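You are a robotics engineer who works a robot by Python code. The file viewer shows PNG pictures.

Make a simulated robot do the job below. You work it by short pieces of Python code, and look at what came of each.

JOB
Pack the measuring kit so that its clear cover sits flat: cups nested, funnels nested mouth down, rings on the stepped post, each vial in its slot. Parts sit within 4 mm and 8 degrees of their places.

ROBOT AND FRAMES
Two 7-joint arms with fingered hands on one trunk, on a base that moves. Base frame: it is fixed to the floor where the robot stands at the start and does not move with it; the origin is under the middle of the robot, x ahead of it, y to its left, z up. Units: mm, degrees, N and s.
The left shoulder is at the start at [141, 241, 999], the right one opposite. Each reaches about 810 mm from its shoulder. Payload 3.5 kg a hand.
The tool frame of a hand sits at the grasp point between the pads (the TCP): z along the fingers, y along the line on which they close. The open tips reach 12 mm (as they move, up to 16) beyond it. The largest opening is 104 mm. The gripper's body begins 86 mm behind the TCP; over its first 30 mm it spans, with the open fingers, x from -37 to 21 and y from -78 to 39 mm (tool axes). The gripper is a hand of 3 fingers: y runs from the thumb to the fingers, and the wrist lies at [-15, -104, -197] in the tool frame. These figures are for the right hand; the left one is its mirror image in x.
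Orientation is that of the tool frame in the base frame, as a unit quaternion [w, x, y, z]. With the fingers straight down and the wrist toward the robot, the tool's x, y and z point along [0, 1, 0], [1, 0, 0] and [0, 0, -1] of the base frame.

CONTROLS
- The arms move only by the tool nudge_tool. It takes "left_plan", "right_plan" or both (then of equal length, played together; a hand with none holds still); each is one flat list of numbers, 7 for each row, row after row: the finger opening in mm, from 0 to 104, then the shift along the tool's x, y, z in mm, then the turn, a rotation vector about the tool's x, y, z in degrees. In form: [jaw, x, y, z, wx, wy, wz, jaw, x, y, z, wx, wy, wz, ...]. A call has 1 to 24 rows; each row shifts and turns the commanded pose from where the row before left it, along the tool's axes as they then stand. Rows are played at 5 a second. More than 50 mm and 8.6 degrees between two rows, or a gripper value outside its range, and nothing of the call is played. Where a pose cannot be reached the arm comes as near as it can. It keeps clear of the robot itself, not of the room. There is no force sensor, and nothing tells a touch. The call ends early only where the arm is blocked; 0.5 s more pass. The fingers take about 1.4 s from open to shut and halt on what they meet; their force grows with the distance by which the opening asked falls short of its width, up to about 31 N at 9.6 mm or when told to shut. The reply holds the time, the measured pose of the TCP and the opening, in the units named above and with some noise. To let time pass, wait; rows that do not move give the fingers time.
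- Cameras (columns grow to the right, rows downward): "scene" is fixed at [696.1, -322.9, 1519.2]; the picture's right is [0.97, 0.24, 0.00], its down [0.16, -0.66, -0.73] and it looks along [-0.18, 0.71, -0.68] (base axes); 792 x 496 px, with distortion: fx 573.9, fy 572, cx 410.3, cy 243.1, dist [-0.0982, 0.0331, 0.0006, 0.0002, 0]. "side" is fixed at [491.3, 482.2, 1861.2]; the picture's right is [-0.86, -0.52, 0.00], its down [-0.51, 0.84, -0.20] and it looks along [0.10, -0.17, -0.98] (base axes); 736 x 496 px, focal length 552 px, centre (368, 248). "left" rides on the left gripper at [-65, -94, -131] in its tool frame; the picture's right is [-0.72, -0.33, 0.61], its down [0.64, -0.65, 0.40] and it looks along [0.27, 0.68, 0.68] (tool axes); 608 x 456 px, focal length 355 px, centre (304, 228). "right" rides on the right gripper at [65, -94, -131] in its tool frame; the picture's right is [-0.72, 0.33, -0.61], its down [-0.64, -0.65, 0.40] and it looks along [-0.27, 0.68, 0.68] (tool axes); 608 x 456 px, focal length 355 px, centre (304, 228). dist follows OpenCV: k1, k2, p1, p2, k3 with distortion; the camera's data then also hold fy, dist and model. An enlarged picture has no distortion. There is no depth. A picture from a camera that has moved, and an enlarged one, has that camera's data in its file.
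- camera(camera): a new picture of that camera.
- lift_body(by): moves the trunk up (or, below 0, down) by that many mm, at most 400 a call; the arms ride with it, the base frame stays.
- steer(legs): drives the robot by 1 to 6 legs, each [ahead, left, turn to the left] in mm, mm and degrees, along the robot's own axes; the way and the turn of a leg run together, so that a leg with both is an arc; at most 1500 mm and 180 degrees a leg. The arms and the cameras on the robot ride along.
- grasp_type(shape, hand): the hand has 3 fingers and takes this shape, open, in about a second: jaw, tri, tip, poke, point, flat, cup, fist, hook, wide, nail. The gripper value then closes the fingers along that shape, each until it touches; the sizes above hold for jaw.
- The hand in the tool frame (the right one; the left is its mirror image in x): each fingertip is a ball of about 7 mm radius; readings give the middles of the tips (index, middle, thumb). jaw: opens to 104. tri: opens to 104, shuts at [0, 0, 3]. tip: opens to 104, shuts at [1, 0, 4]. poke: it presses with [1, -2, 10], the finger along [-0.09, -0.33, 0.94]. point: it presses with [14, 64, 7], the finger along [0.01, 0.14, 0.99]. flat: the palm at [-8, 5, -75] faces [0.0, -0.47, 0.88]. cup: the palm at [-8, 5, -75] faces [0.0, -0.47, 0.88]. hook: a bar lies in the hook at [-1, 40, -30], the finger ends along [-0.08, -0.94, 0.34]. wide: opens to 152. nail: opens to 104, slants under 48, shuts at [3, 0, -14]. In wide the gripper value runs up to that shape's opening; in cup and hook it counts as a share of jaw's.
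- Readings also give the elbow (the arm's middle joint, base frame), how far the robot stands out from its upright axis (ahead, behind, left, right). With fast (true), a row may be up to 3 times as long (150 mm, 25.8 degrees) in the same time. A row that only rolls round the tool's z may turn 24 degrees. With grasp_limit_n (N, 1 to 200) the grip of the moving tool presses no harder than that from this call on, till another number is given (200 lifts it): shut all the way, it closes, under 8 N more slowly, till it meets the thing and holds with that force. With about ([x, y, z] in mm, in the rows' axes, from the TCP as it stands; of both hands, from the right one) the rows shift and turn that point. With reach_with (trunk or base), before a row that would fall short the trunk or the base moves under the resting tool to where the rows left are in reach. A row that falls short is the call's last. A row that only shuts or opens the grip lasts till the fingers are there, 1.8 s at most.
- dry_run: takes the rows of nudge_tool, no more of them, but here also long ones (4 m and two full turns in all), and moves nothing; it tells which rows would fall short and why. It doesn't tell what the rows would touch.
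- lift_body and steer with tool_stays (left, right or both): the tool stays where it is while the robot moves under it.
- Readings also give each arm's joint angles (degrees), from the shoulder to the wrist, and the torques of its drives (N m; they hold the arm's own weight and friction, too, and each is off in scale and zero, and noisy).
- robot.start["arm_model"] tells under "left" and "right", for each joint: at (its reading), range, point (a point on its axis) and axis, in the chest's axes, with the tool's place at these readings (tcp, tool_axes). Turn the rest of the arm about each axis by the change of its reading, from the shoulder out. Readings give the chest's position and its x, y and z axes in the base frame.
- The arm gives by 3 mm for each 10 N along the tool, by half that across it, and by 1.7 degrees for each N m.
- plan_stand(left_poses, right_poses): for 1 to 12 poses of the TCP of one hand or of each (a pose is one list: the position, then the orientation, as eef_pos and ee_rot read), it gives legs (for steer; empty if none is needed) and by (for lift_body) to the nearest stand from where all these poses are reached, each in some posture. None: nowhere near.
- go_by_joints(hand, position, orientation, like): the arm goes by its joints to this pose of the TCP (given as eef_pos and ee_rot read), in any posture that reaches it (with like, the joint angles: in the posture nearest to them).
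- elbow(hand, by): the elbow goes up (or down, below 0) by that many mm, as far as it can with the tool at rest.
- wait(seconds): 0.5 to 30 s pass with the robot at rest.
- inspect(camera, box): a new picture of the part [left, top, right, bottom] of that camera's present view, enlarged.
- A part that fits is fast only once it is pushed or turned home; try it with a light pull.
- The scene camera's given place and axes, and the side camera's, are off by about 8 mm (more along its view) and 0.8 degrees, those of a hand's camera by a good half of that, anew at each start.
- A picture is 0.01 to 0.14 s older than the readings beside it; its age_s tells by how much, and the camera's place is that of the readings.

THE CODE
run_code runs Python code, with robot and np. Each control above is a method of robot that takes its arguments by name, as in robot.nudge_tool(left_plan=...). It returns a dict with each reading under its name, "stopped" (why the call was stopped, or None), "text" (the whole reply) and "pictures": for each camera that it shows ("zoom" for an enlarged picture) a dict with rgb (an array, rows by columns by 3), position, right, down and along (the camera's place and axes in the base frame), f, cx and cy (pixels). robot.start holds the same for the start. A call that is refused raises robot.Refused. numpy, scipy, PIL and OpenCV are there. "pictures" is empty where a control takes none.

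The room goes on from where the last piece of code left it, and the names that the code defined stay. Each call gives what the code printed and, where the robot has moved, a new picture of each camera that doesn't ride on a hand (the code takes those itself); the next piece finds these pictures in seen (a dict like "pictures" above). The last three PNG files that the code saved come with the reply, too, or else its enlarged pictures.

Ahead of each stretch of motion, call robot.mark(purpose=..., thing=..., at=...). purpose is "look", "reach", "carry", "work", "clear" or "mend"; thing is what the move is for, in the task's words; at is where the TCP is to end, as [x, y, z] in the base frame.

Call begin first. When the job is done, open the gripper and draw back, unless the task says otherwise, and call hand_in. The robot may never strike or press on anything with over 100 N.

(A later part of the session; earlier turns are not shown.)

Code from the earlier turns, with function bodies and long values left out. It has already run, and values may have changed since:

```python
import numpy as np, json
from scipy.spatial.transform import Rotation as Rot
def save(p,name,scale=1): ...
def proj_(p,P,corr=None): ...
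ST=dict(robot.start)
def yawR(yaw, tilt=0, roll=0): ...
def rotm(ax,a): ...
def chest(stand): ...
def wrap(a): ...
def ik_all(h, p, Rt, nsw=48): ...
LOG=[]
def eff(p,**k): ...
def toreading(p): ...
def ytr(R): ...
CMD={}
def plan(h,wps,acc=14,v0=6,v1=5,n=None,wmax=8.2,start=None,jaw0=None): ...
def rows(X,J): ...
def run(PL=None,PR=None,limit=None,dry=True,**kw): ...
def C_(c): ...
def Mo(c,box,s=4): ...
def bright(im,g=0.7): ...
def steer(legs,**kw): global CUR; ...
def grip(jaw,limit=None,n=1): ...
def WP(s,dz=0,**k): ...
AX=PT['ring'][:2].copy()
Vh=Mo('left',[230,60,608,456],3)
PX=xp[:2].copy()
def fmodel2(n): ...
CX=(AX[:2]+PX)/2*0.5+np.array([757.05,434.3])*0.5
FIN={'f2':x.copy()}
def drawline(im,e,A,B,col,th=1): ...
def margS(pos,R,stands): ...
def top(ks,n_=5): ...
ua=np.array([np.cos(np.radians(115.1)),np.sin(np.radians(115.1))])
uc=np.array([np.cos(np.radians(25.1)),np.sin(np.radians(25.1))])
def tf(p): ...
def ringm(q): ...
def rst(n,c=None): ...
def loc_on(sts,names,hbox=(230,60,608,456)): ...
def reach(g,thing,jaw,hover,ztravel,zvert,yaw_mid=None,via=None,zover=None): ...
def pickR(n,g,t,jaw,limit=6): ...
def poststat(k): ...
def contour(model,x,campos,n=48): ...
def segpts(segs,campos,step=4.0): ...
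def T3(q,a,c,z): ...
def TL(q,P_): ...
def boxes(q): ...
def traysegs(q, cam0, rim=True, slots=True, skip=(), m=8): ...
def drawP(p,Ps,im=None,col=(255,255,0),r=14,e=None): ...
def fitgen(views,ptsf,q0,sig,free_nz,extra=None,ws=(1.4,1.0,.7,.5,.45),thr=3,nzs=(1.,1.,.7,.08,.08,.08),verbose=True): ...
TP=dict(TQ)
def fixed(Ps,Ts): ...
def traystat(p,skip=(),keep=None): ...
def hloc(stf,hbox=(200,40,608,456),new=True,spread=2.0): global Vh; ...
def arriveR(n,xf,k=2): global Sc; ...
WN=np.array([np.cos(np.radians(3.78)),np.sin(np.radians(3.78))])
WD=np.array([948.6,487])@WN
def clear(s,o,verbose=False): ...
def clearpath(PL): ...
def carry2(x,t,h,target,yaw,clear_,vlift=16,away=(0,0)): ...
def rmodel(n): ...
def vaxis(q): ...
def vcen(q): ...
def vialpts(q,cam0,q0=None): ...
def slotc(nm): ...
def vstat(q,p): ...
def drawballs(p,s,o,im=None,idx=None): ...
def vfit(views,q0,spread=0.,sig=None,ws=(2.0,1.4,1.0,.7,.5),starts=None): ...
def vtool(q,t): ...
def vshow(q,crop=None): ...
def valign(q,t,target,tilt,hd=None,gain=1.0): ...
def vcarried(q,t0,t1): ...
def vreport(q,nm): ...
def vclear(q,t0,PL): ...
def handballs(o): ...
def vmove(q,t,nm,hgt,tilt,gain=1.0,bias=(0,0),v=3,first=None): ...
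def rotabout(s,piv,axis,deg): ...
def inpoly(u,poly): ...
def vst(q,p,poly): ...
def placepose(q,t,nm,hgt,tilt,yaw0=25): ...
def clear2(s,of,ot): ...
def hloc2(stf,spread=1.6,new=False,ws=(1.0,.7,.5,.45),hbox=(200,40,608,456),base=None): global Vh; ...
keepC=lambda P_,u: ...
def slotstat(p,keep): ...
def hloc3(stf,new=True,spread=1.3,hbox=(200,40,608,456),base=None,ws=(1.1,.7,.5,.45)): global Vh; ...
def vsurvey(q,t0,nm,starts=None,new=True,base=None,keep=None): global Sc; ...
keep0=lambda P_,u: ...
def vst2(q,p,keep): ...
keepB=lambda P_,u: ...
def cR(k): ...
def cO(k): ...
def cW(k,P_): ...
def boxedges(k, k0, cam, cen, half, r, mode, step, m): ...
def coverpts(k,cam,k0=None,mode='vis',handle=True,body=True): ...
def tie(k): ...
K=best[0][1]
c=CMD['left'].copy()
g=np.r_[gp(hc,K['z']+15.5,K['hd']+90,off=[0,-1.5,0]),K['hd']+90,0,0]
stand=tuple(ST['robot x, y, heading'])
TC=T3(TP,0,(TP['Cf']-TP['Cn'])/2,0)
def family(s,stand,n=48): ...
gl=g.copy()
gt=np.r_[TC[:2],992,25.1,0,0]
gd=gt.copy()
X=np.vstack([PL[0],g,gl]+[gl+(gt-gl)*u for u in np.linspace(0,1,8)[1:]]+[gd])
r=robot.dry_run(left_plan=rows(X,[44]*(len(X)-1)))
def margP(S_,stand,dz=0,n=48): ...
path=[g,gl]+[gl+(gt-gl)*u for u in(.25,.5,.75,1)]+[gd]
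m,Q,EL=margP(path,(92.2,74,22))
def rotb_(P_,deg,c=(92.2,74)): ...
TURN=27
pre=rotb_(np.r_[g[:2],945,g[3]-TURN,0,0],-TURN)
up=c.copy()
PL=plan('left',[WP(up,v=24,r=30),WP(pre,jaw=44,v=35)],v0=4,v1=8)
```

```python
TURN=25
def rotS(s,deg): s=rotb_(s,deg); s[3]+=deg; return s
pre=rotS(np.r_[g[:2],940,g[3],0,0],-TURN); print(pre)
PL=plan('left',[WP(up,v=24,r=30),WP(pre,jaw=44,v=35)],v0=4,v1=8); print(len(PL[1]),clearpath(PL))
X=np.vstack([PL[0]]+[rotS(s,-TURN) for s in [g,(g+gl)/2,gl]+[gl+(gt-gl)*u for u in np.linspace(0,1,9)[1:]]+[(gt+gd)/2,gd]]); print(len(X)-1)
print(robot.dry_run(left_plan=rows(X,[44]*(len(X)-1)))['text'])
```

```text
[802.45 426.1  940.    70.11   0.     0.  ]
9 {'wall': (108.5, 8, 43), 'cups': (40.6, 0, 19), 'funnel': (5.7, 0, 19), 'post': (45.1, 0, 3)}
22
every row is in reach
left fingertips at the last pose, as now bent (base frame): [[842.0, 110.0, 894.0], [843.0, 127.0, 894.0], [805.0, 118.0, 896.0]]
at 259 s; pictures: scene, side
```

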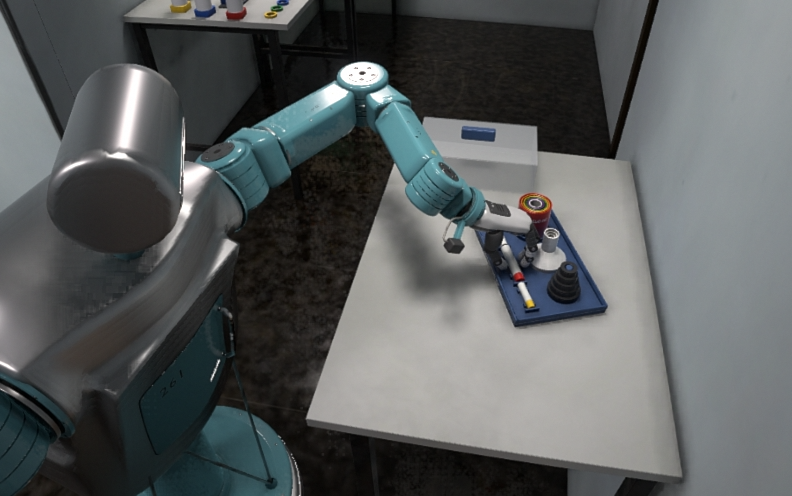

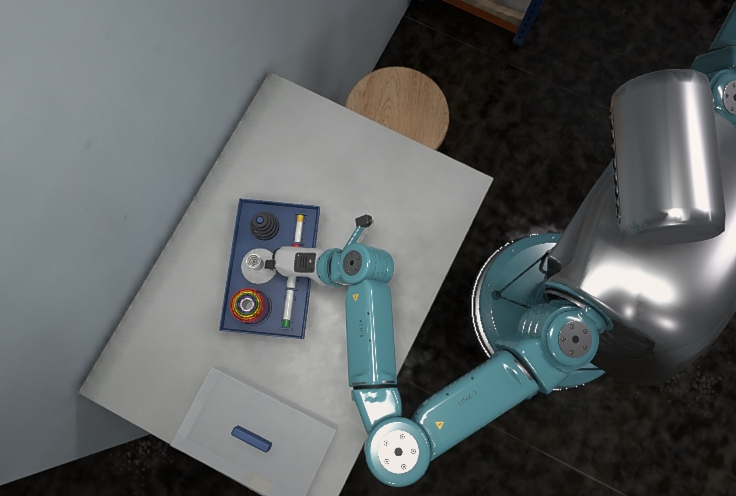

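```python
robot.mark(purpose='reach',thing='clear cover',at=list(toreading(g[:3])))
run(PL)
if ST['left_elbow'][2]>985 and ST['left_eef_pos'][2]>930:
    steer([[0,0,TURN]]); print(CMD, ST['left_elbow'], ST['right_eef_pos'])
```

```text
left t 261.5 cmd [802.45 426.1  940.    70.11   0.     0.  ] meas-cmd [-0.98  0.4  -2.6   0.06  0.05  0.36] w 40.5 
   q [132.3, 39.3, -103.3, 65.3, 67.7, -103.0, 93.1] elbow [501.4, 446.1, 1088.3] chest z 1003.3
stand [94.2, 72.7, 19.7] chest [207.7, 109.7, 1003.8] t 263.2 stopped None
left t 263.2 pos [588.3, 690.9, 937.5] yaw 94.8 z [-0.  0. -1.] w 40.5 q [132.3, 39.4, -103.3, 65.5, 67.6, -102.9, 93.1] stopped None
{'left': array([589.66, 692.37, 937.5 ,  94.69,   0.  ,   0.  ]), 'right': array([ 611.79, -153.28, 1020.  ,   19.57,    0.  ,    0.  ])} [305.4, 584.2, 1089.0] [612.3, -154.7, 1020.0]
at 263 s; pictures: scene, side
```

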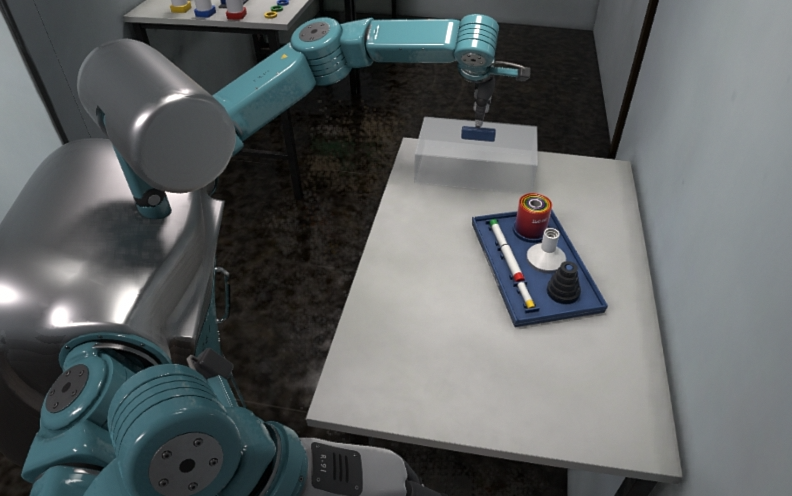

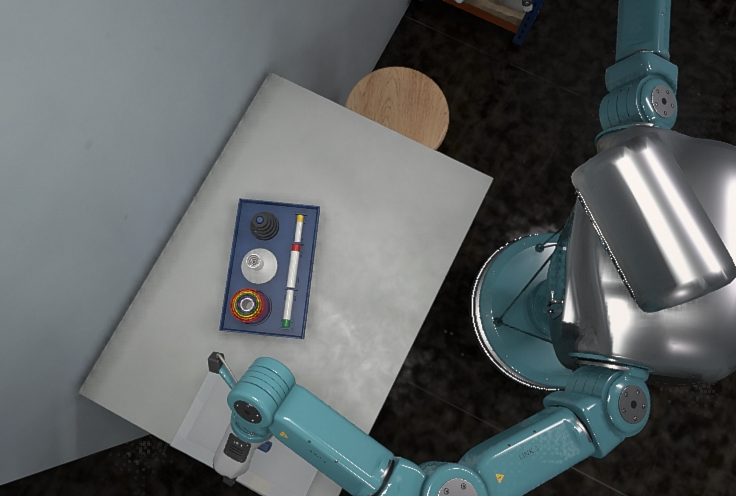

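```python
TS=Mo('scene',[462,180,620,335],6); TD=Mo('side',[210,190,330,345],6)
for n_ in('yellow','red','green'):
    qq=vfit([TS,TD],FIN[n_],starts=[{}]); print(n_,end=''); vreport(qq,n_)
save(bright(TS['rgb']),'a.png',1.3); save(bright(TD['rgb']),'b.png',1.3)
def cstat(k,p,keep,mode='sil'):
    Ps,Ts,_=coverpts(k,eff(p)['position'],mode=mode); e=eff(p); u=proj_(e,Ps); H_,W_=p['rgb'].shape[:2]
    ok=((Ps-e['position'])@e['along']>10)&(u[:,0]>10)&(u[:,0]<W_-10)&(u[:,1]>10)&(u[:,1]<H_-10)&keep(Ps,u); return fixed(Ps[ok],Ts[ok])
t,st=hloc3(lambda p:[cstat(K,p,keep0)],hbox=(0,0,608,456),spread=2,ws=(2,1.4,1,.7,.5))
save(drawP(Vh,coverpts(K,eff(Vh)['position'])[0]),'c.png',0.7)
print({k:v for k,v in FIN.items() if k not in('yellow','red','green')})
```

```text
scores [160] {'x': 730.94, 'y': 333.18, 'z': 817.06, 'hd': -64.67, 'pt': 0.66}
yellow   slot off: along 0.43 across 0.36 above seat 0.31 yaw 0.20 pitch 0.66
   scores [153] {'x': 699.87, 'y': 400.82, 'z': 819.38, 'hd': -64.85, 'pt': 0.02}
red   slot off: along -0.03 across 0.96 above seat 0.74 yaw 0.02 pitch 0.02
   scores [142] {'x': 665.29, 'y': 475.12, 'z': 817.91, 'hd': 115.45, 'pt': 0.75}
green   slot off: along -0.50 across 1.21 above seat 0.21 yaw 0.32 pitch 0.75
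   located [153, 152, 143, 142, 138, 96, 92, 87, 73] [587.39 689.39 938.16  94.65   0.19   0.29] tool-cmd [-2.26 -2.97  0.66 -0.04  0.19  0.29] nz [-2.64 -2.09  0.13  0.04 -0.08  0.1 ]
{'f2': array([757.09, 435.57, 866.82,   0.08,   0.31]), 'f3': array([756.93, 434.32, 871.61,   0.05,   0.23]), 'f4': array([756.75, 434.81, 874.87,   0.06,   0.19]), 'r5': array([791.57, 363.19, 821.84,  -0.11,  -0.28]), 'r4': array([790.59, 363.57, 833.88,   0.27,  -0.49]), 'r3': array([790.14, 362.94, 845.89,   0.08,  -0.31]), 'r2': array([790.14, 363.02, 857.9 ,  -0.03,  -0.56]), 'r1': array([790.36, 363.96, 869.97,  -0.08,  -1.02])}
at 263 s; pictures: a.png, b.png, c.png
```

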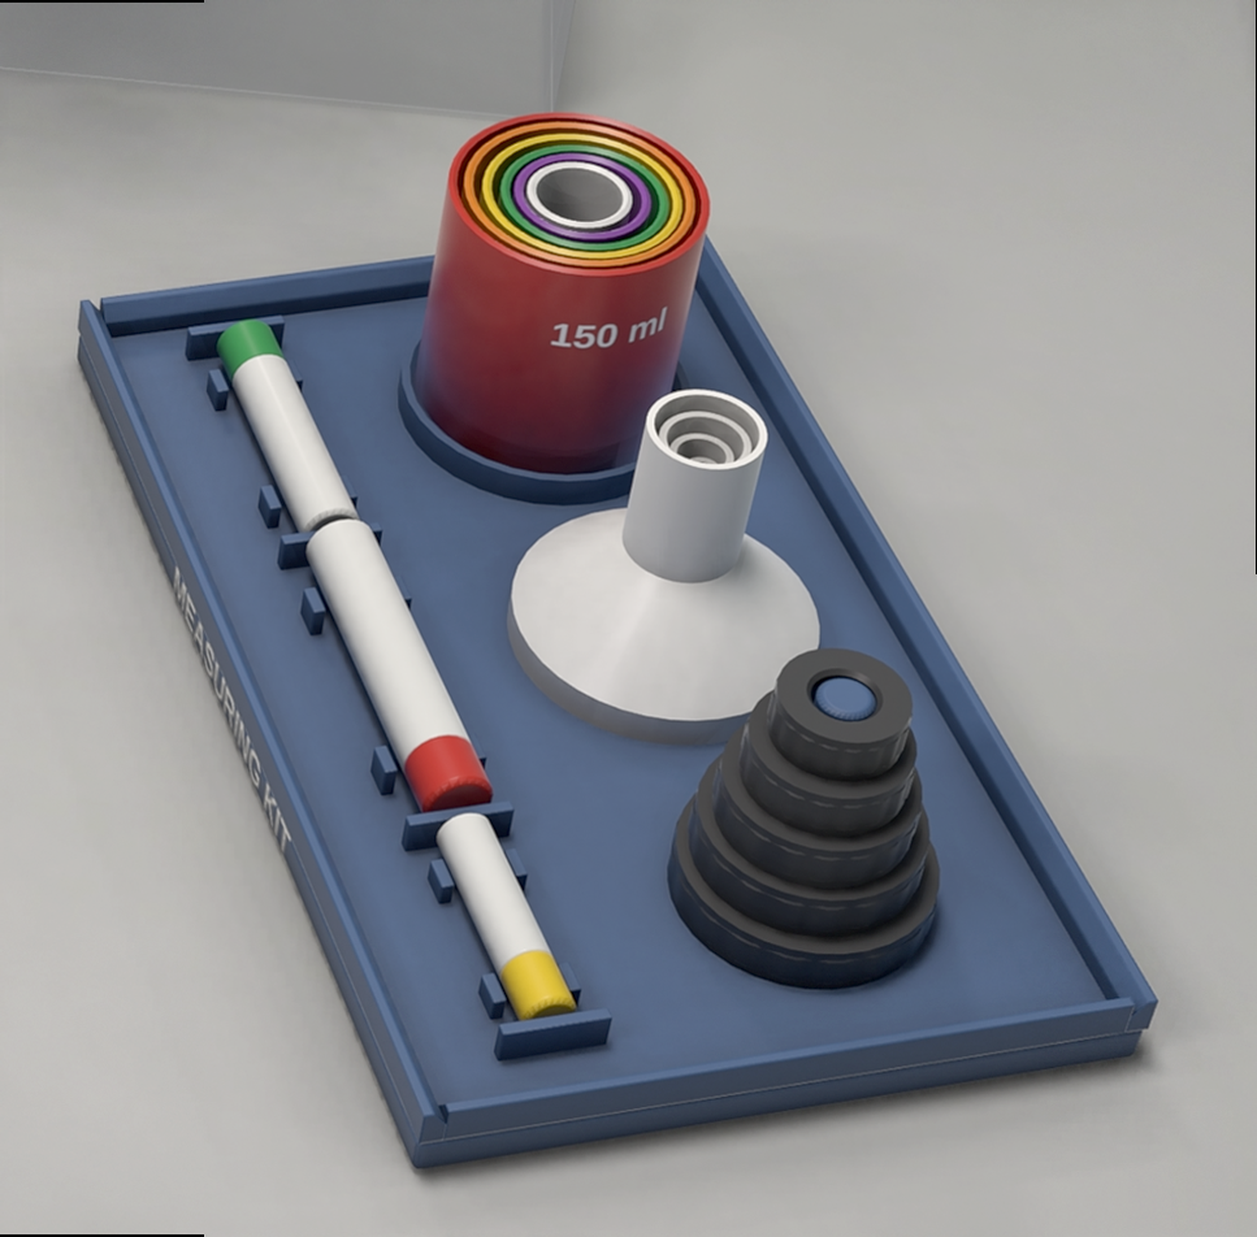

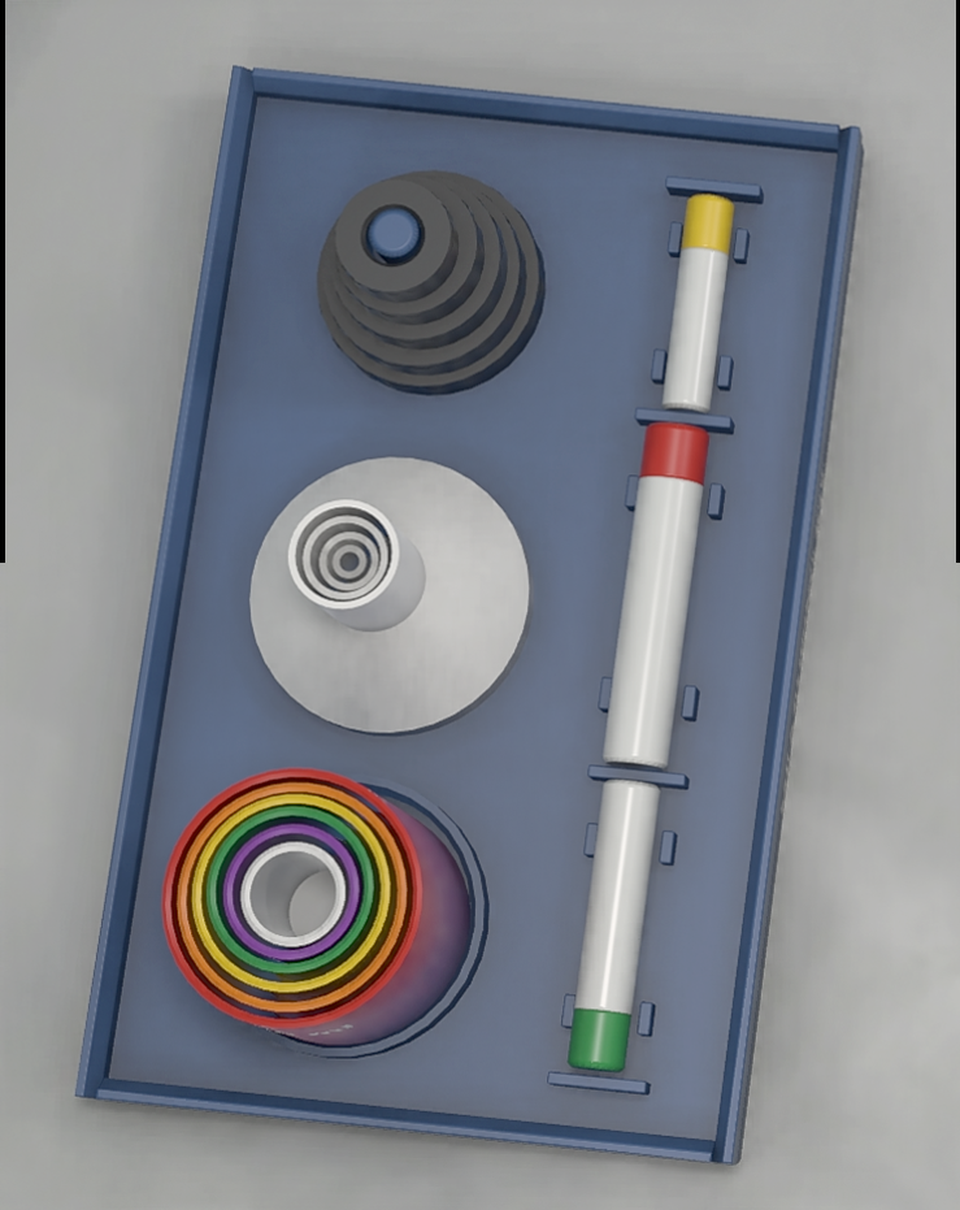

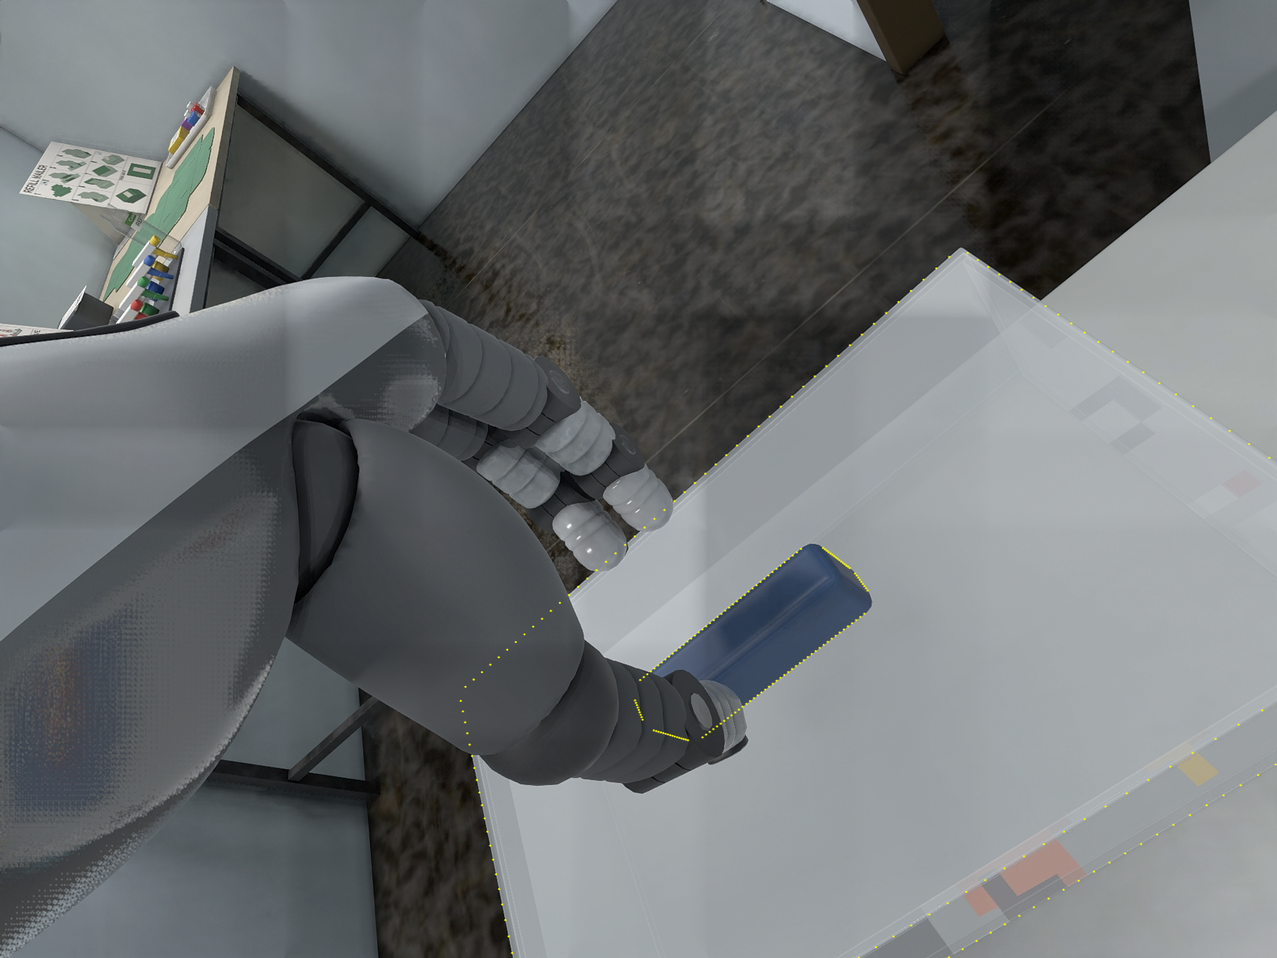

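```python
CMD['left'][:3]=t[:3]
a_=g.copy(); a_[2]+=22
PL=plan('left',[WP(a_,v=16,r=10),WP(g,v=12)],v0=5,v1=3); print(np.round(PL[0],1))
run(PL); print(ST['left_fingertips'])
t,st=hloc3(lambda p:[cstat(K,p,keep0)],hbox=(0,0,608,456),spread=1.5,ws=(1.4,1,.7,.5))
save(drawP(Vh,coverpts(K,eff(Vh)['position'])[0]),'c.png',0.7)
def ctool(k,t):
    R_=yawR(*t[3:]); M=R_.T@cR(k); print('   cover top in tool',R_.T@(cO(k)-t[:3]),'up axis in tool (x,y) deg',np.degrees(np.arcsin(M[:2,2])),'yaw off',round(float(np.degrees(np.arcsin(M[1,0]*np.sign(M[0,0])))),2))
ctool(K,t)
```

```text
[[587.4 689.4 938.2  94.7   0.    0. ]
 [587.3 691.2 927.5  94.9   0.    0. ]
 [587.1 693.  913.2  95.1   0.    0. ]
 [587.1 693.3 900.9  95.1   0.    0. ]
 [587.1 693.3 892.7  95.1   0.    0. ]]
left t 265.1 cmd [587.1  693.28 892.67  95.11   0.     0.  ] meas-cmd [ 2.16  0.99 -0.67  0.26  0.13  0.22] w 40.5 
   q [127.5, 41.4, -103.2, 68.8, 65.8, -100.2, 97.3] elbow [306.7, 590.3, 1065.5] chest z 1003.8
[[-9.1, 29.7, 4.4], [7.9, 29.3, 4.0], [-0.3, -30.2, 2.8]]
   located [121, 121, 121, 121, 103, 90, 80, 74, 73] [586.8  693.3  892.67  95.32   0.19   0.35] tool-cmd [-0.3   0.02 -0.01  0.21  0.19  0.35] nz [-1.35 -2.03  1.56  0.09 -0.   -0.05]
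   cover top in tool [-0.2  -1.89 15.49] up axis in tool (x,y) deg [0.35 0.19] yaw off 0.21
at 265 s; pictures: scene, side, c.png
```

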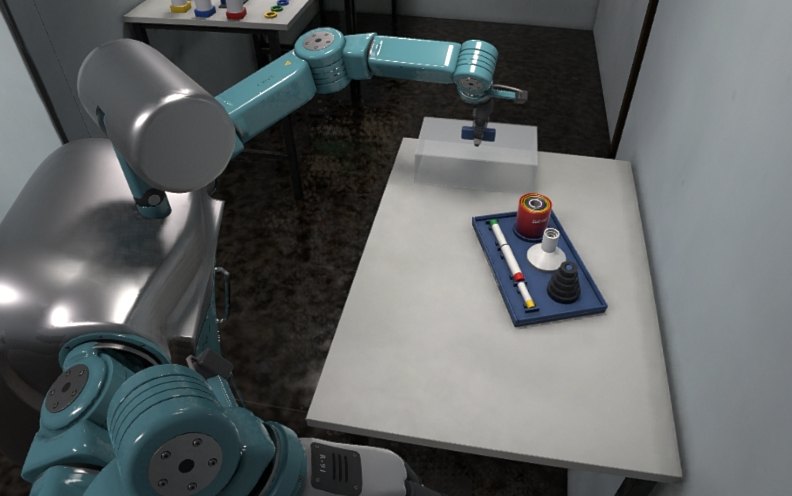

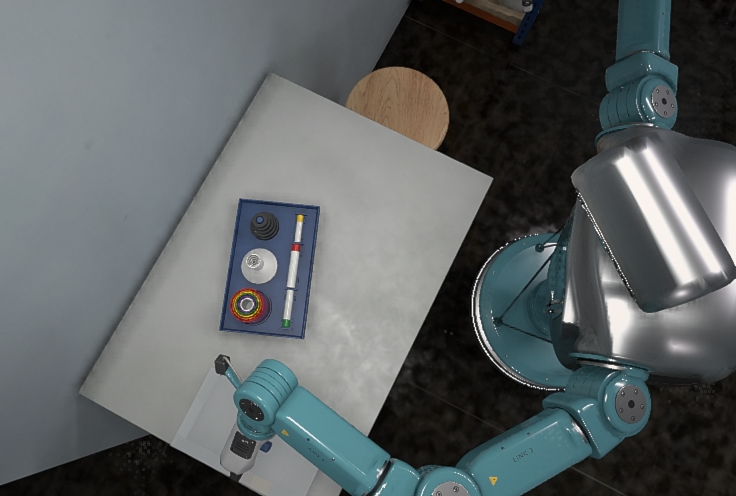

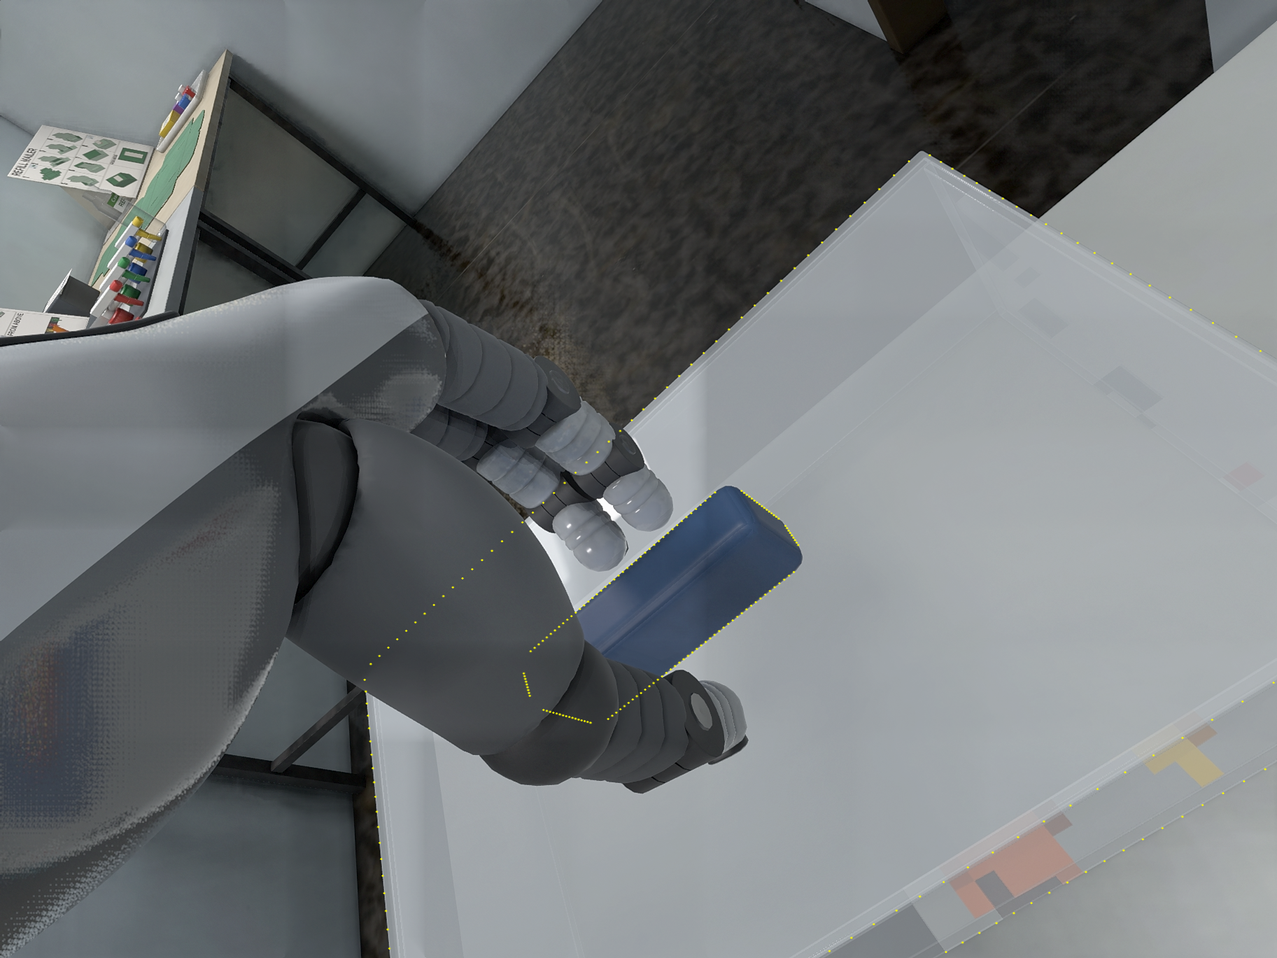

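```python
CMD['left'][:3]=t[:3]
grip(0,limit=20); print(ST['left_fingertips'])
def cfit(views,k0,starts=({},),sig=None,keeps=None,ws=(2,1.4,1,.7,.5),mode='sil',free=[]):
    sig=sig or dict(x=3,y=3,z=2,hd=3,pt=2,ro=2); R_=[]
    for d in starts:
        k1=dict(k0)
        for a,b in d.items(): k1[a]+=b
        M=[]
        for i,p in enumerate(views):
            e=eff(p); Ps=coverpts(k1,e['position'],k1,mode=mode)[0]; u=proj_(e,Ps); H_,W_=p['rgb'].shape[:2]
            ok=((Ps-e['position'])@e['along']>10)&(u[:,0]>5)&(u[:,0]<W_-5)&(u[:,1]>5)&(u[:,1]<H_-5)
            if keeps and keeps[i]: ok&=keeps[i](Ps,u)
            M.append(ok)
        k,nz,sc=fitgen(views,lambda k,c,i:tuple(x[M[i]] for x in coverpts(k,c,k1,mode=mode)),k1,sig,free,ws=ws,thr=2,verbose=False); R_.append((sc,k,nz))
    R_.sort(key=lambda a:-a[0]); k=R_[0][1]
    for i,nz in R_[0][2].items(): views[i]['nz']=nz
    print('   scores',[round(r[0]) for r in R_[:6]],{a:round(float(k[a]),2) for a in sig}); return k
CS=Mo('scene',[405,105,550,200],6); CD=Mo('side',[160,355,350,496],6)
K1=cfit([CS,CD],K,starts=[dict(hd=a,y=b) for a in(-2,0,2) for b in(-1.5,1.5)],ws=(3,2,1.4,1,.7,.5))
t,st=hloc3(lambda p:[cstat(K1,p,keep0)],hbox=(0,0,608,456),spread=1.5,ws=(1.4,1,.7,.5)); ctool(K1,t)
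save(drawP(CS,coverpts(K1,eff(CS)['position'])[0]),'a.png',1.3); save(drawP(Vh,coverpts(K1,eff(Vh)['position'])[0]),'c.png',0.7)
```

```text
left t 266.6 cmd [586.8  693.3  892.67  95.11   0.     0.  ] meas-cmd [ 2.36  0.87 -0.97  0.26  0.13  0.22] w 8.1 
   q [127.5, 41.4, -103.2, 68.8, 65.8, -100.2, 97.4] elbow [306.7, 590.3, 1065.5] chest z 1003.8
[[-8.8, 11.0, 4.8], [9.1, 11.1, 3.6], [0.1, -13.5, 3.4]]
   scores [479, 472, 442, 440, 437, 412] {'x': 587.02, 'y': 690.4, 'z': 877.43, 'hd': 5.09, 'pt': -0.02, 'ro': -0.0}
   located [120, 120, 120, 120, 98, 81, 75, 70, 69] [587.35 692.53 892.57  95.31   0.19   0.33] tool-cmd [ 0.55 -0.76 -0.1   0.19  0.19  0.33] nz [-0.87 -2.6   1.79  0.07 -0.03 -0.05]
   cover top in tool [ 0.44 -2.14 15.13] up axis in tool (x,y) deg [0.35 0.19] yaw off 0.22
at 267 s; pictures: scene, side, a.png, c.png
```

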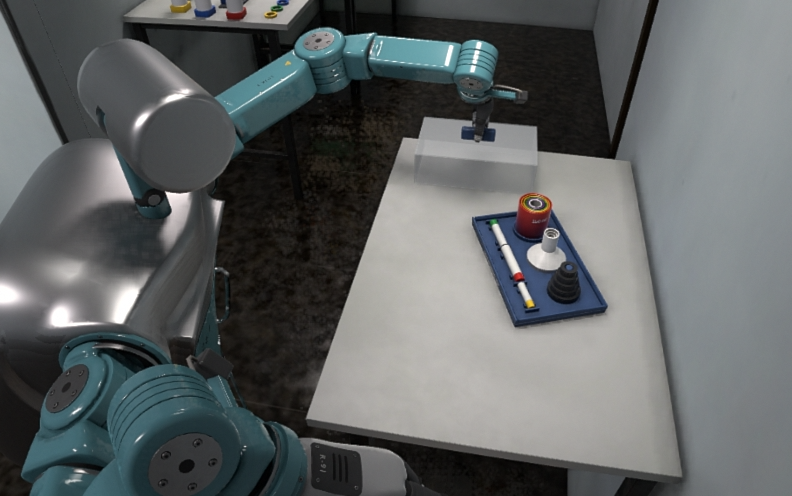

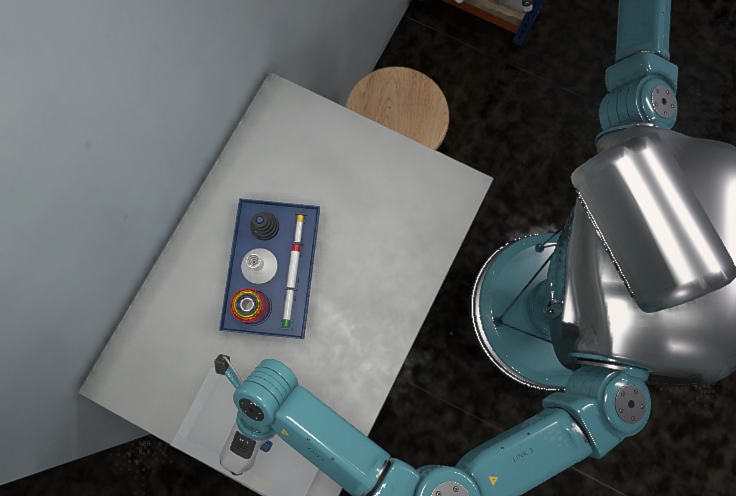

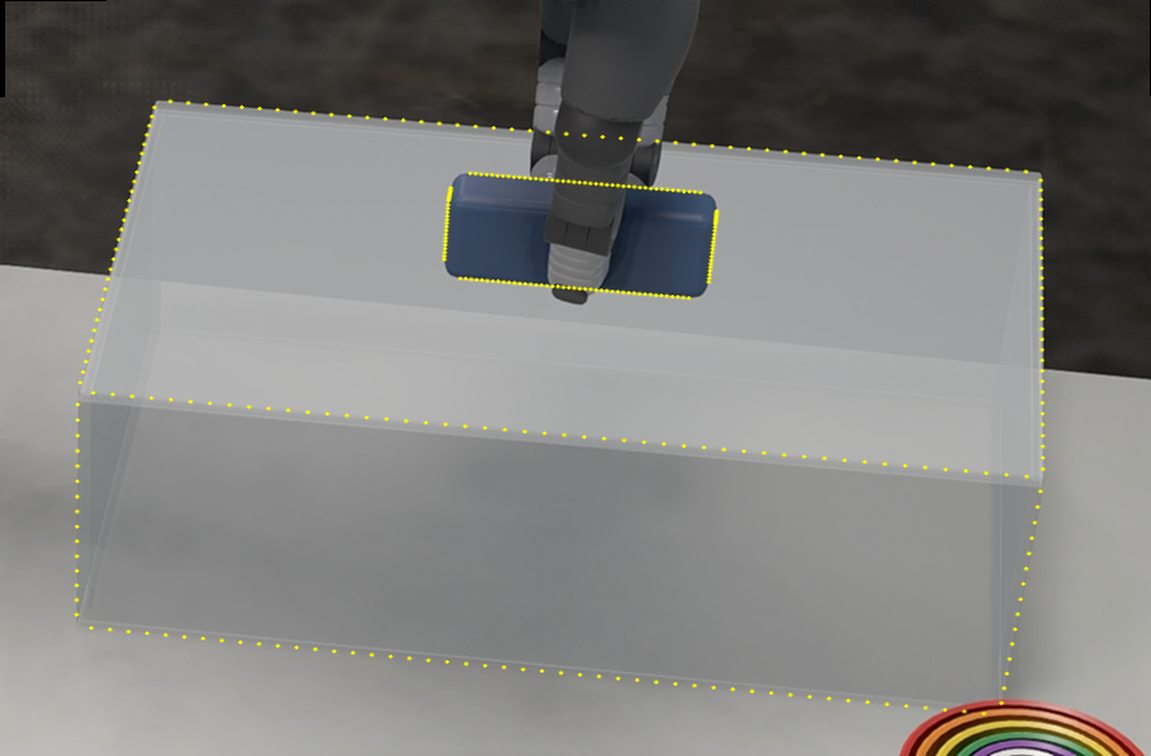

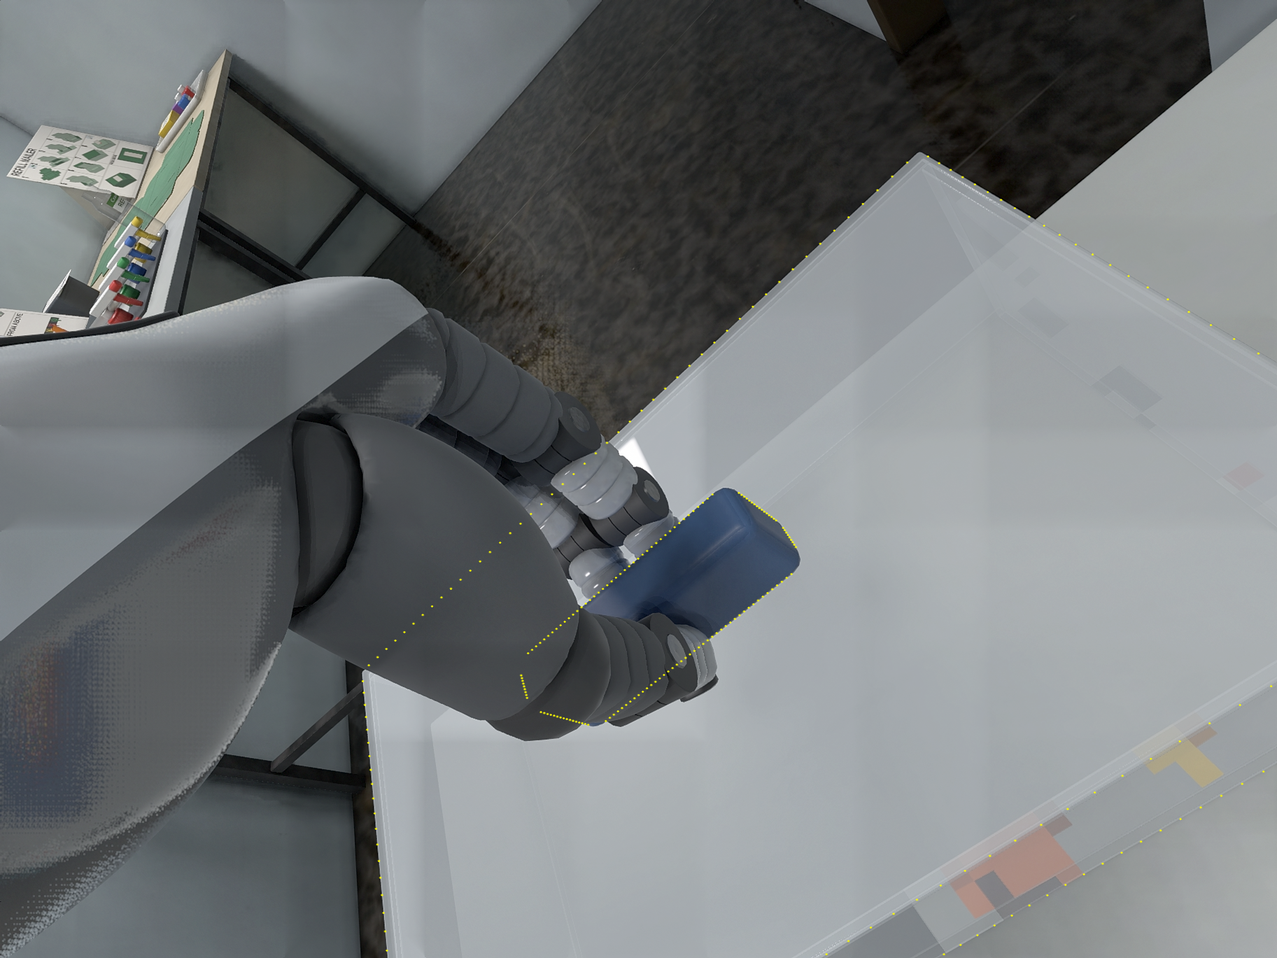

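```python
def ccarried(k,t0,t1):
    D=yawR(*t1[3:])@yawR(*t0[3:]).T; o=t1[:3]+D@(cO(k)-t0[:3]); e=Rot.from_matrix(D@cR(k)).as_euler('ZYX',degrees=True); k=dict(k); k.update(x=o[0],y=o[1],z=o[2],hd=e[0],pt=e[1],ro=e[2]); return k
def ccorners(k,z=None): return cW(k,[[a*k['L']/2,b*k['W']/2,-k['H'] if z is None else z] for a,b in((1,1),(1,-1),(-1,-1),(-1,1))])
def cbox(k,cam,pad=8):
    P_=np.vstack([ccorners(k),ccorners(k,0),cW(k,[[0,0,30]])]); u=proj_(eff(seen_ref[cam]),P_); H_,W_=seen_ref[cam]['rgb'].shape[:2]
    return [int(max(0,u[:,0].min()-pad)),int(max(0,u[:,1].min()-pad)),int(min(W_,u[:,0].max()+pad)),int(min(H_,u[:,1].max()+pad))]
seen_ref={'scene':C_('scene'),'side':C_('side')}
robot.mark(purpose='carry',thing='clear cover',at=list(toreading(np.r_[TC[:2],902])))
CMD['left'][:3]=t[:3]; s=CMD['left'].copy(); s[2]+=32; s[1]-=3
PL=plan('left',[WP(s,v=12)],v0=2.5,v1=6,acc=6); print(np.round(PL[0],1)); run(PL); print(ST['left_fingertips'])
k0=ccarried(K1,t,np.r_[s[:3],t[3:]])
CS=Mo('scene',cbox(k0,'scene'),6); CD=Mo('side',cbox(k0,'side'),6)
K2=cfit([CS,CD],k0,starts=[dict(z=a,ro=b) for a in(-3,0) for b in(-2,0,2)],ws=(3,2,1.4,1,.7,.5))
t,st=hloc3(lambda p:[cstat(K2,p,keep0)],hbox=(0,0,608,456),spread=1.5,ws=(1.4,1,.7,.5)); ctool(K2,t); print(ccorners(K2))
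save(drawP(CS,coverpts(K2,eff(CS)['position'])[0]),'a.png',1.3); save(drawP(Vh,coverpts(K2,eff(Vh)['position'])[0]),'c.png',0.7)
```

```text
[[587.4 692.5 892.6  95.1   0.    0. ]
 [587.4 692.2 896.5  95.1   0.    0. ]
 [587.4 691.3 905.7  95.1   0.    0. ]
 [587.4 690.3 916.8  95.1   0.    0. ]
 [587.4 689.5 924.6  95.1   0.    0. ]]
left t 267.8 cmd [587.35 689.53 924.57  95.11   0.     0.  ] meas-cmd [ 2.3   2.14 -2.27  0.26  0.01  0.23] w 8.1 
   q [130.1, 40.2, -101.7, 66.6, 66.1, -103.1, 94.5] elbow [307.5, 583.3, 1076.1] chest z 1003.8
[[-9.0, 11.1, 4.0], [9.1, 11.1, 3.6], [1.4, -14.1, 3.0]]
   scores [494, 490, 489, 483, 473, 440] {'x': 586.06, 'y': 688.79, 'z': 908.71, 'hd': 4.33, 'pt': 0.16, 'ro': -0.5}
   located [116, 116, 115, 110, 109, 107, 90, 86, 75] [586.8  690.72 923.84  95.3    0.2    0.35] tool-cmd [-0.55  1.19 -0.73  0.19  0.2   0.35] nz [-1.97 -1.65  0.31  0.14 -0.01  0.03]
   cover top in tool [ 0.83 -1.91 15.12] up axis in tool (x,y) deg [0.18 0.7 ] yaw off 0.97
[[702.47 769.84 832.35]
 [713.46 624.92 833.61]
 [469.33 606.41 834.28]
 [458.34 751.33 833.03]]
at 268 s; pictures: scene, side, a.png, c.png
```

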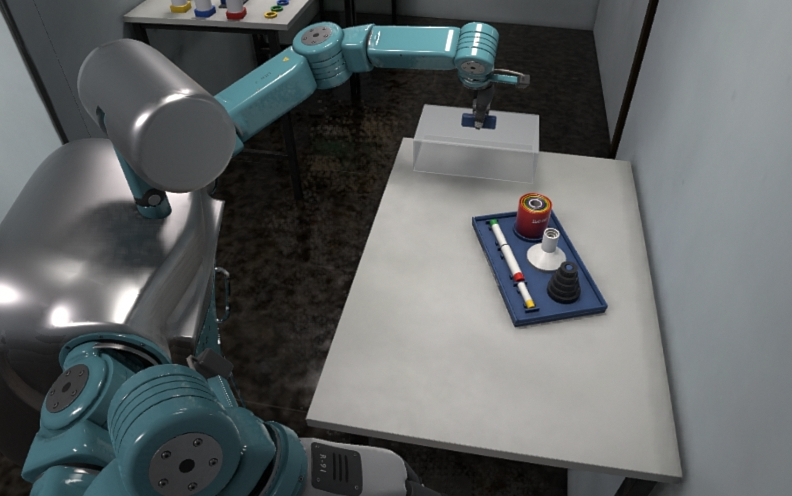

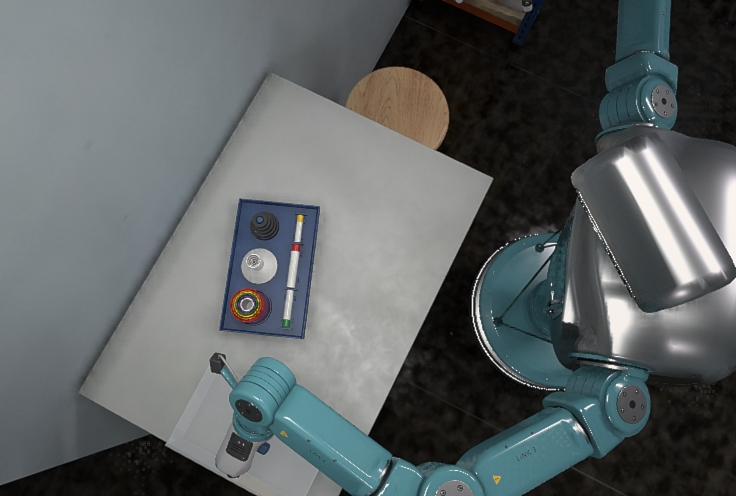

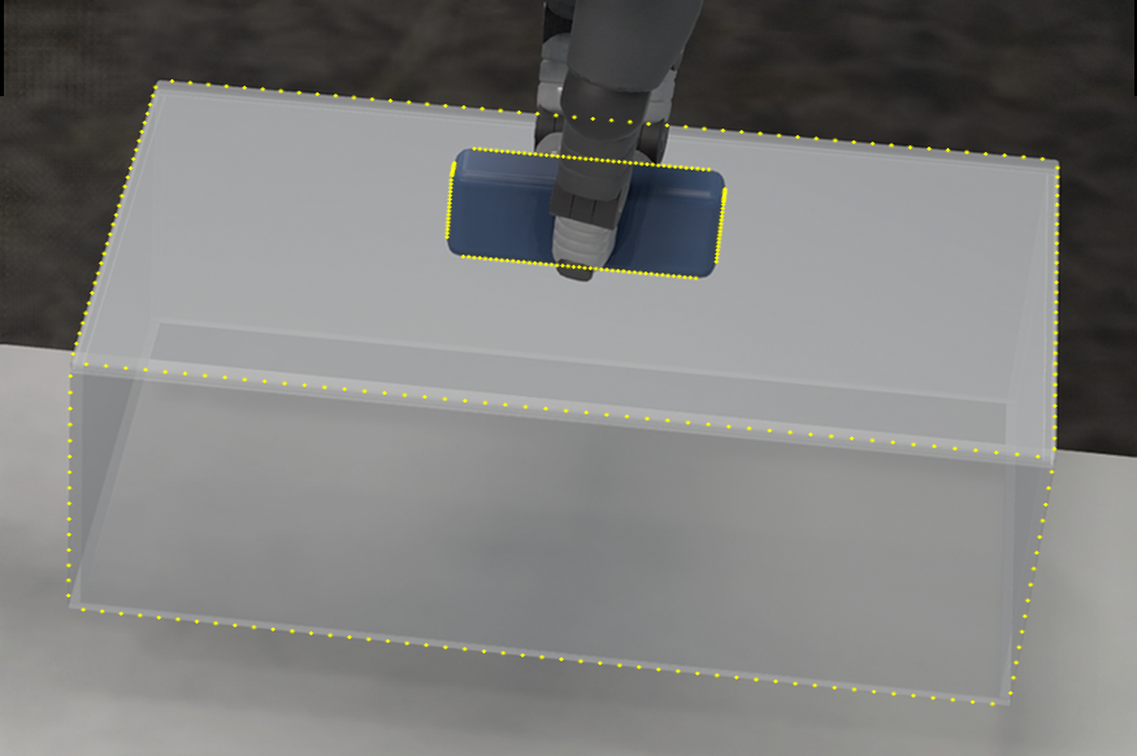

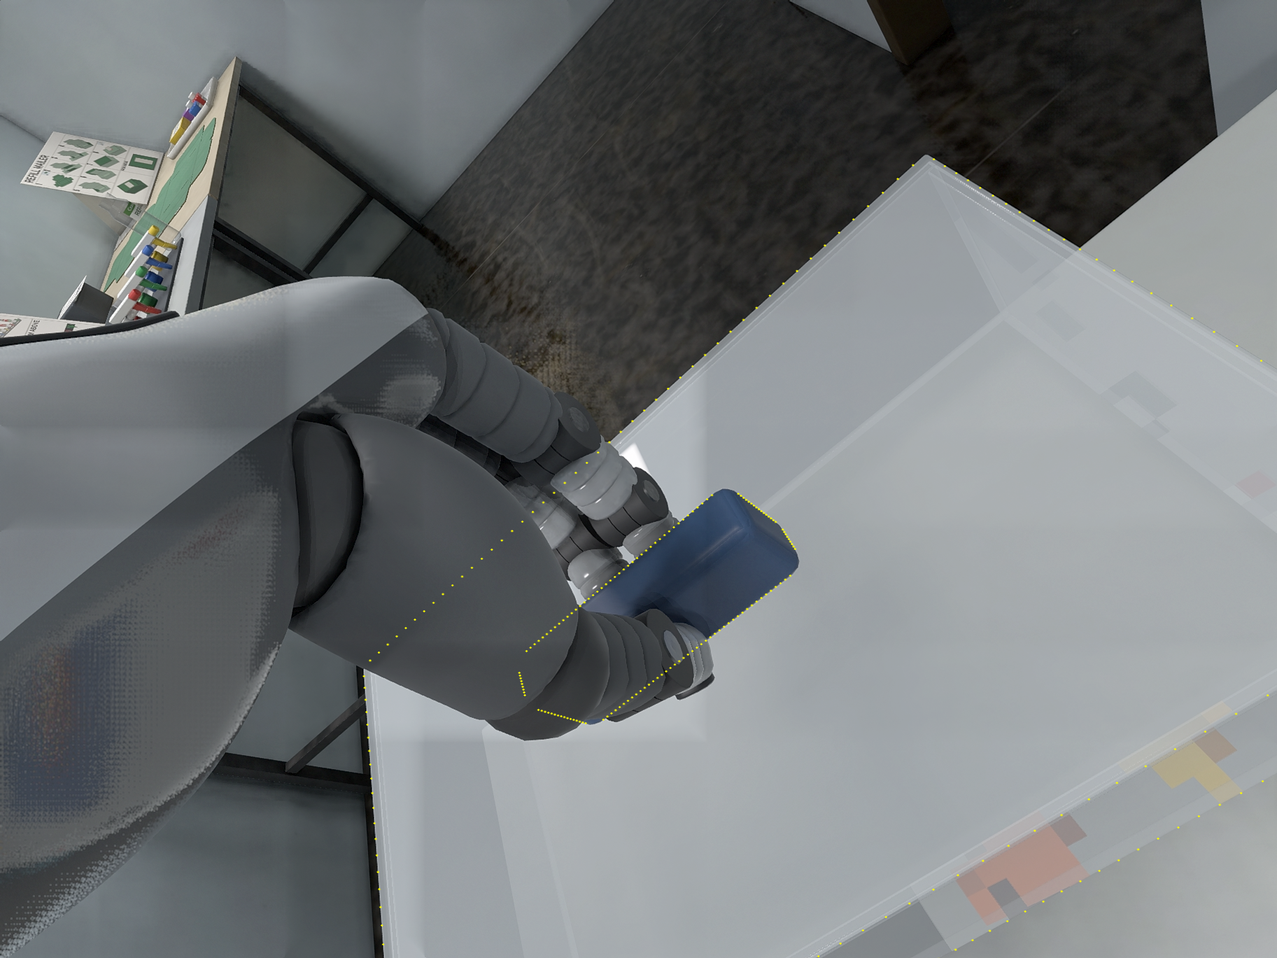

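```python
ZSEAT=TP['zf']+K['H']; HD=TP['th']-180
def ctarget(k,t,hgt,gain=1.0,bias=(0,0),lev=1.0):
    # tool command that brings the middle of the cover's lower edge hgt above its seat, level and square
    cb=cW(k,[0,0,-k['H']]); tg=np.r_[TC[:2]+bias[0]*ua+bias[1]*uc,TP['zf']+hgt]; tg[:2]=cb[:2]+gain*(tg[:2]-cb[:2])
    k1=dict(k); k1.update(hd=k['hd']+gain*wrap(HD-k['hd']),pt=k['pt']*(1-lev),ro=k['ro']*(1-lev)); D=cR(k1)@cR(k).T; c=CMD['left']
    a=ytr(D@yawR(*c[3:])); a[0]=c[3]+wrap(a[0]-c[3]); return np.r_[tg+D@(t[:3]-cb),a]
def creport(k):
    B=ccorners(k); A=np.array([TL(TP,p) for p in B])-[0,(TP['Cf']-TP['Cn'])/2]; m=A.mean(0)
    print('   cover off: along %.2f across %.2f yaw %.2f pitch %.2f roll %.2f; corner heights'%(m[0],m[1],wrap(k['hd']-HD),k['pt'],k['ro']),np.round(B[:,2]-TP['zf'],1),'corner gaps',np.round(np.array([TP['A1'],(TP['Cf']+TP['Cn'])/2])-TP['w']-np.abs(A),1).tolist())
def cclear(k,t,X):
    out=[]
    for s in X:
        kk=ccarried(k,np.r_[t[:3],CMD['left'][3:]],s); B=ccorners(kk); P_=np.vstack([B[i]+(B[(i+1)%4]-B[i])*np.linspace(0,1,60)[:,None] for i in range(4)])
        def cyl(c,R_,top):
            d=np.hypot(*(P_[:,:2]-c).T)-R_; dz=P_[:,2]-top; return np.where((d>0)&(dz>0),np.hypot(d,dz),np.maximum(d,dz)).min()
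        out.append([cyl(AX[:2]+[-.9,1.3],29.9,877.2),cyl(CX,13,875),cyl(PX,14,870.4),(WD-P_[:,:2]@WN).min(),P_[:,2].min()])
    return np.round(np.array(out))
CMD['left'][:3]=t[:3]; c=CMD['left'].copy()
hv=ctarget(K2,t,80); print(hv)
up=c.copy(); up[2]=994; up[:2]+=[8,-14]; up[3]-=3; ov=hv.copy(); ov[2]=995
PL=plan('left',[WP(up,v=22,r=35),WP(ov,v=30,r=14),WP(hv,v=8)],v0=5,v1=3,acc=6,wmax=6.5); print(np.c_[np.round(PL[0],1),cclear(K2,t,PL[0])])
print(robot.dry_run(left_plan=rows(*PL))['text'])
```

```text
[739.26 424.88 981.84  25.91   0.49  -0.17]
[[586.8 690.7 923.8  95.1   0.    0.   88.  182.  259.  226.  832. ]
 [587.6 689.4 930.7  94.8   0.    0.   85.  180.  257.  225.  839. ]
 [589.  686.9 942.8  94.3   0.    0.   82.  177.  253.  224.  851. ]
 [591.  683.4 960.3  93.6   0.   -0.   77.  171.  248.  221.  869. ]
 [595.7 675.2 980.6  91.6   0.   -0.   65.  159.  236.  215.  889. ]
 [605.9 657.3 992.8  87.    0.   -0.   45.  134.  211.  201.  901. ]
 [619.3 634.  994.2  80.9   0.1  -0.   27.  100.  177.  184.  903. ]
 [632.9 610.3 994.3  74.7   0.1  -0.   27.   69.  144.  169.  903. ]
 [646.5 586.6 994.4  68.4   0.2  -0.1  27.   43.  115.  155.  903. ]
 [660.1 563.  994.5  62.2   0.2  -0.1  29.   31.   89.  143.  903. ]
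 [673.6 539.3 994.5  56.    0.3  -0.1  43.   29.   70.  132.  904. ]
 [687.2 515.6 994.6  49.8   0.3  -0.1  36.   29.   54.  123.  904. ]
 [700.8 492.  994.7  43.6   0.4  -0.1  30.   40.   39.  116.  904. ]
 [714.3 468.4 994.8  37.4   0.4  -0.1  29.   53.   34.  110.  904. ]
 [725.9 448.2 994.9  32.    0.4  -0.1  30.   48.   34.  106.  904. ]
 [734.7 432.9 994.5  28.    0.5  -0.2  32.   47.   39.  104.  904. ]
 [738.9 425.6 987.7  26.1   0.5  -0.2  23.   44.   39.  103.  897. ]
 [739.3 424.9 981.8  25.9   0.5  -0.2  18.   41.   36.  103.  891. ]]
every row is in reach
left fingertips at the last pose, as now bent (base frame): [[755.0, 422.0, 976.0], [748.0, 438.0, 976.0], [729.0, 420.0, 977.0]]
at 268 s; pictures: scene, side
```

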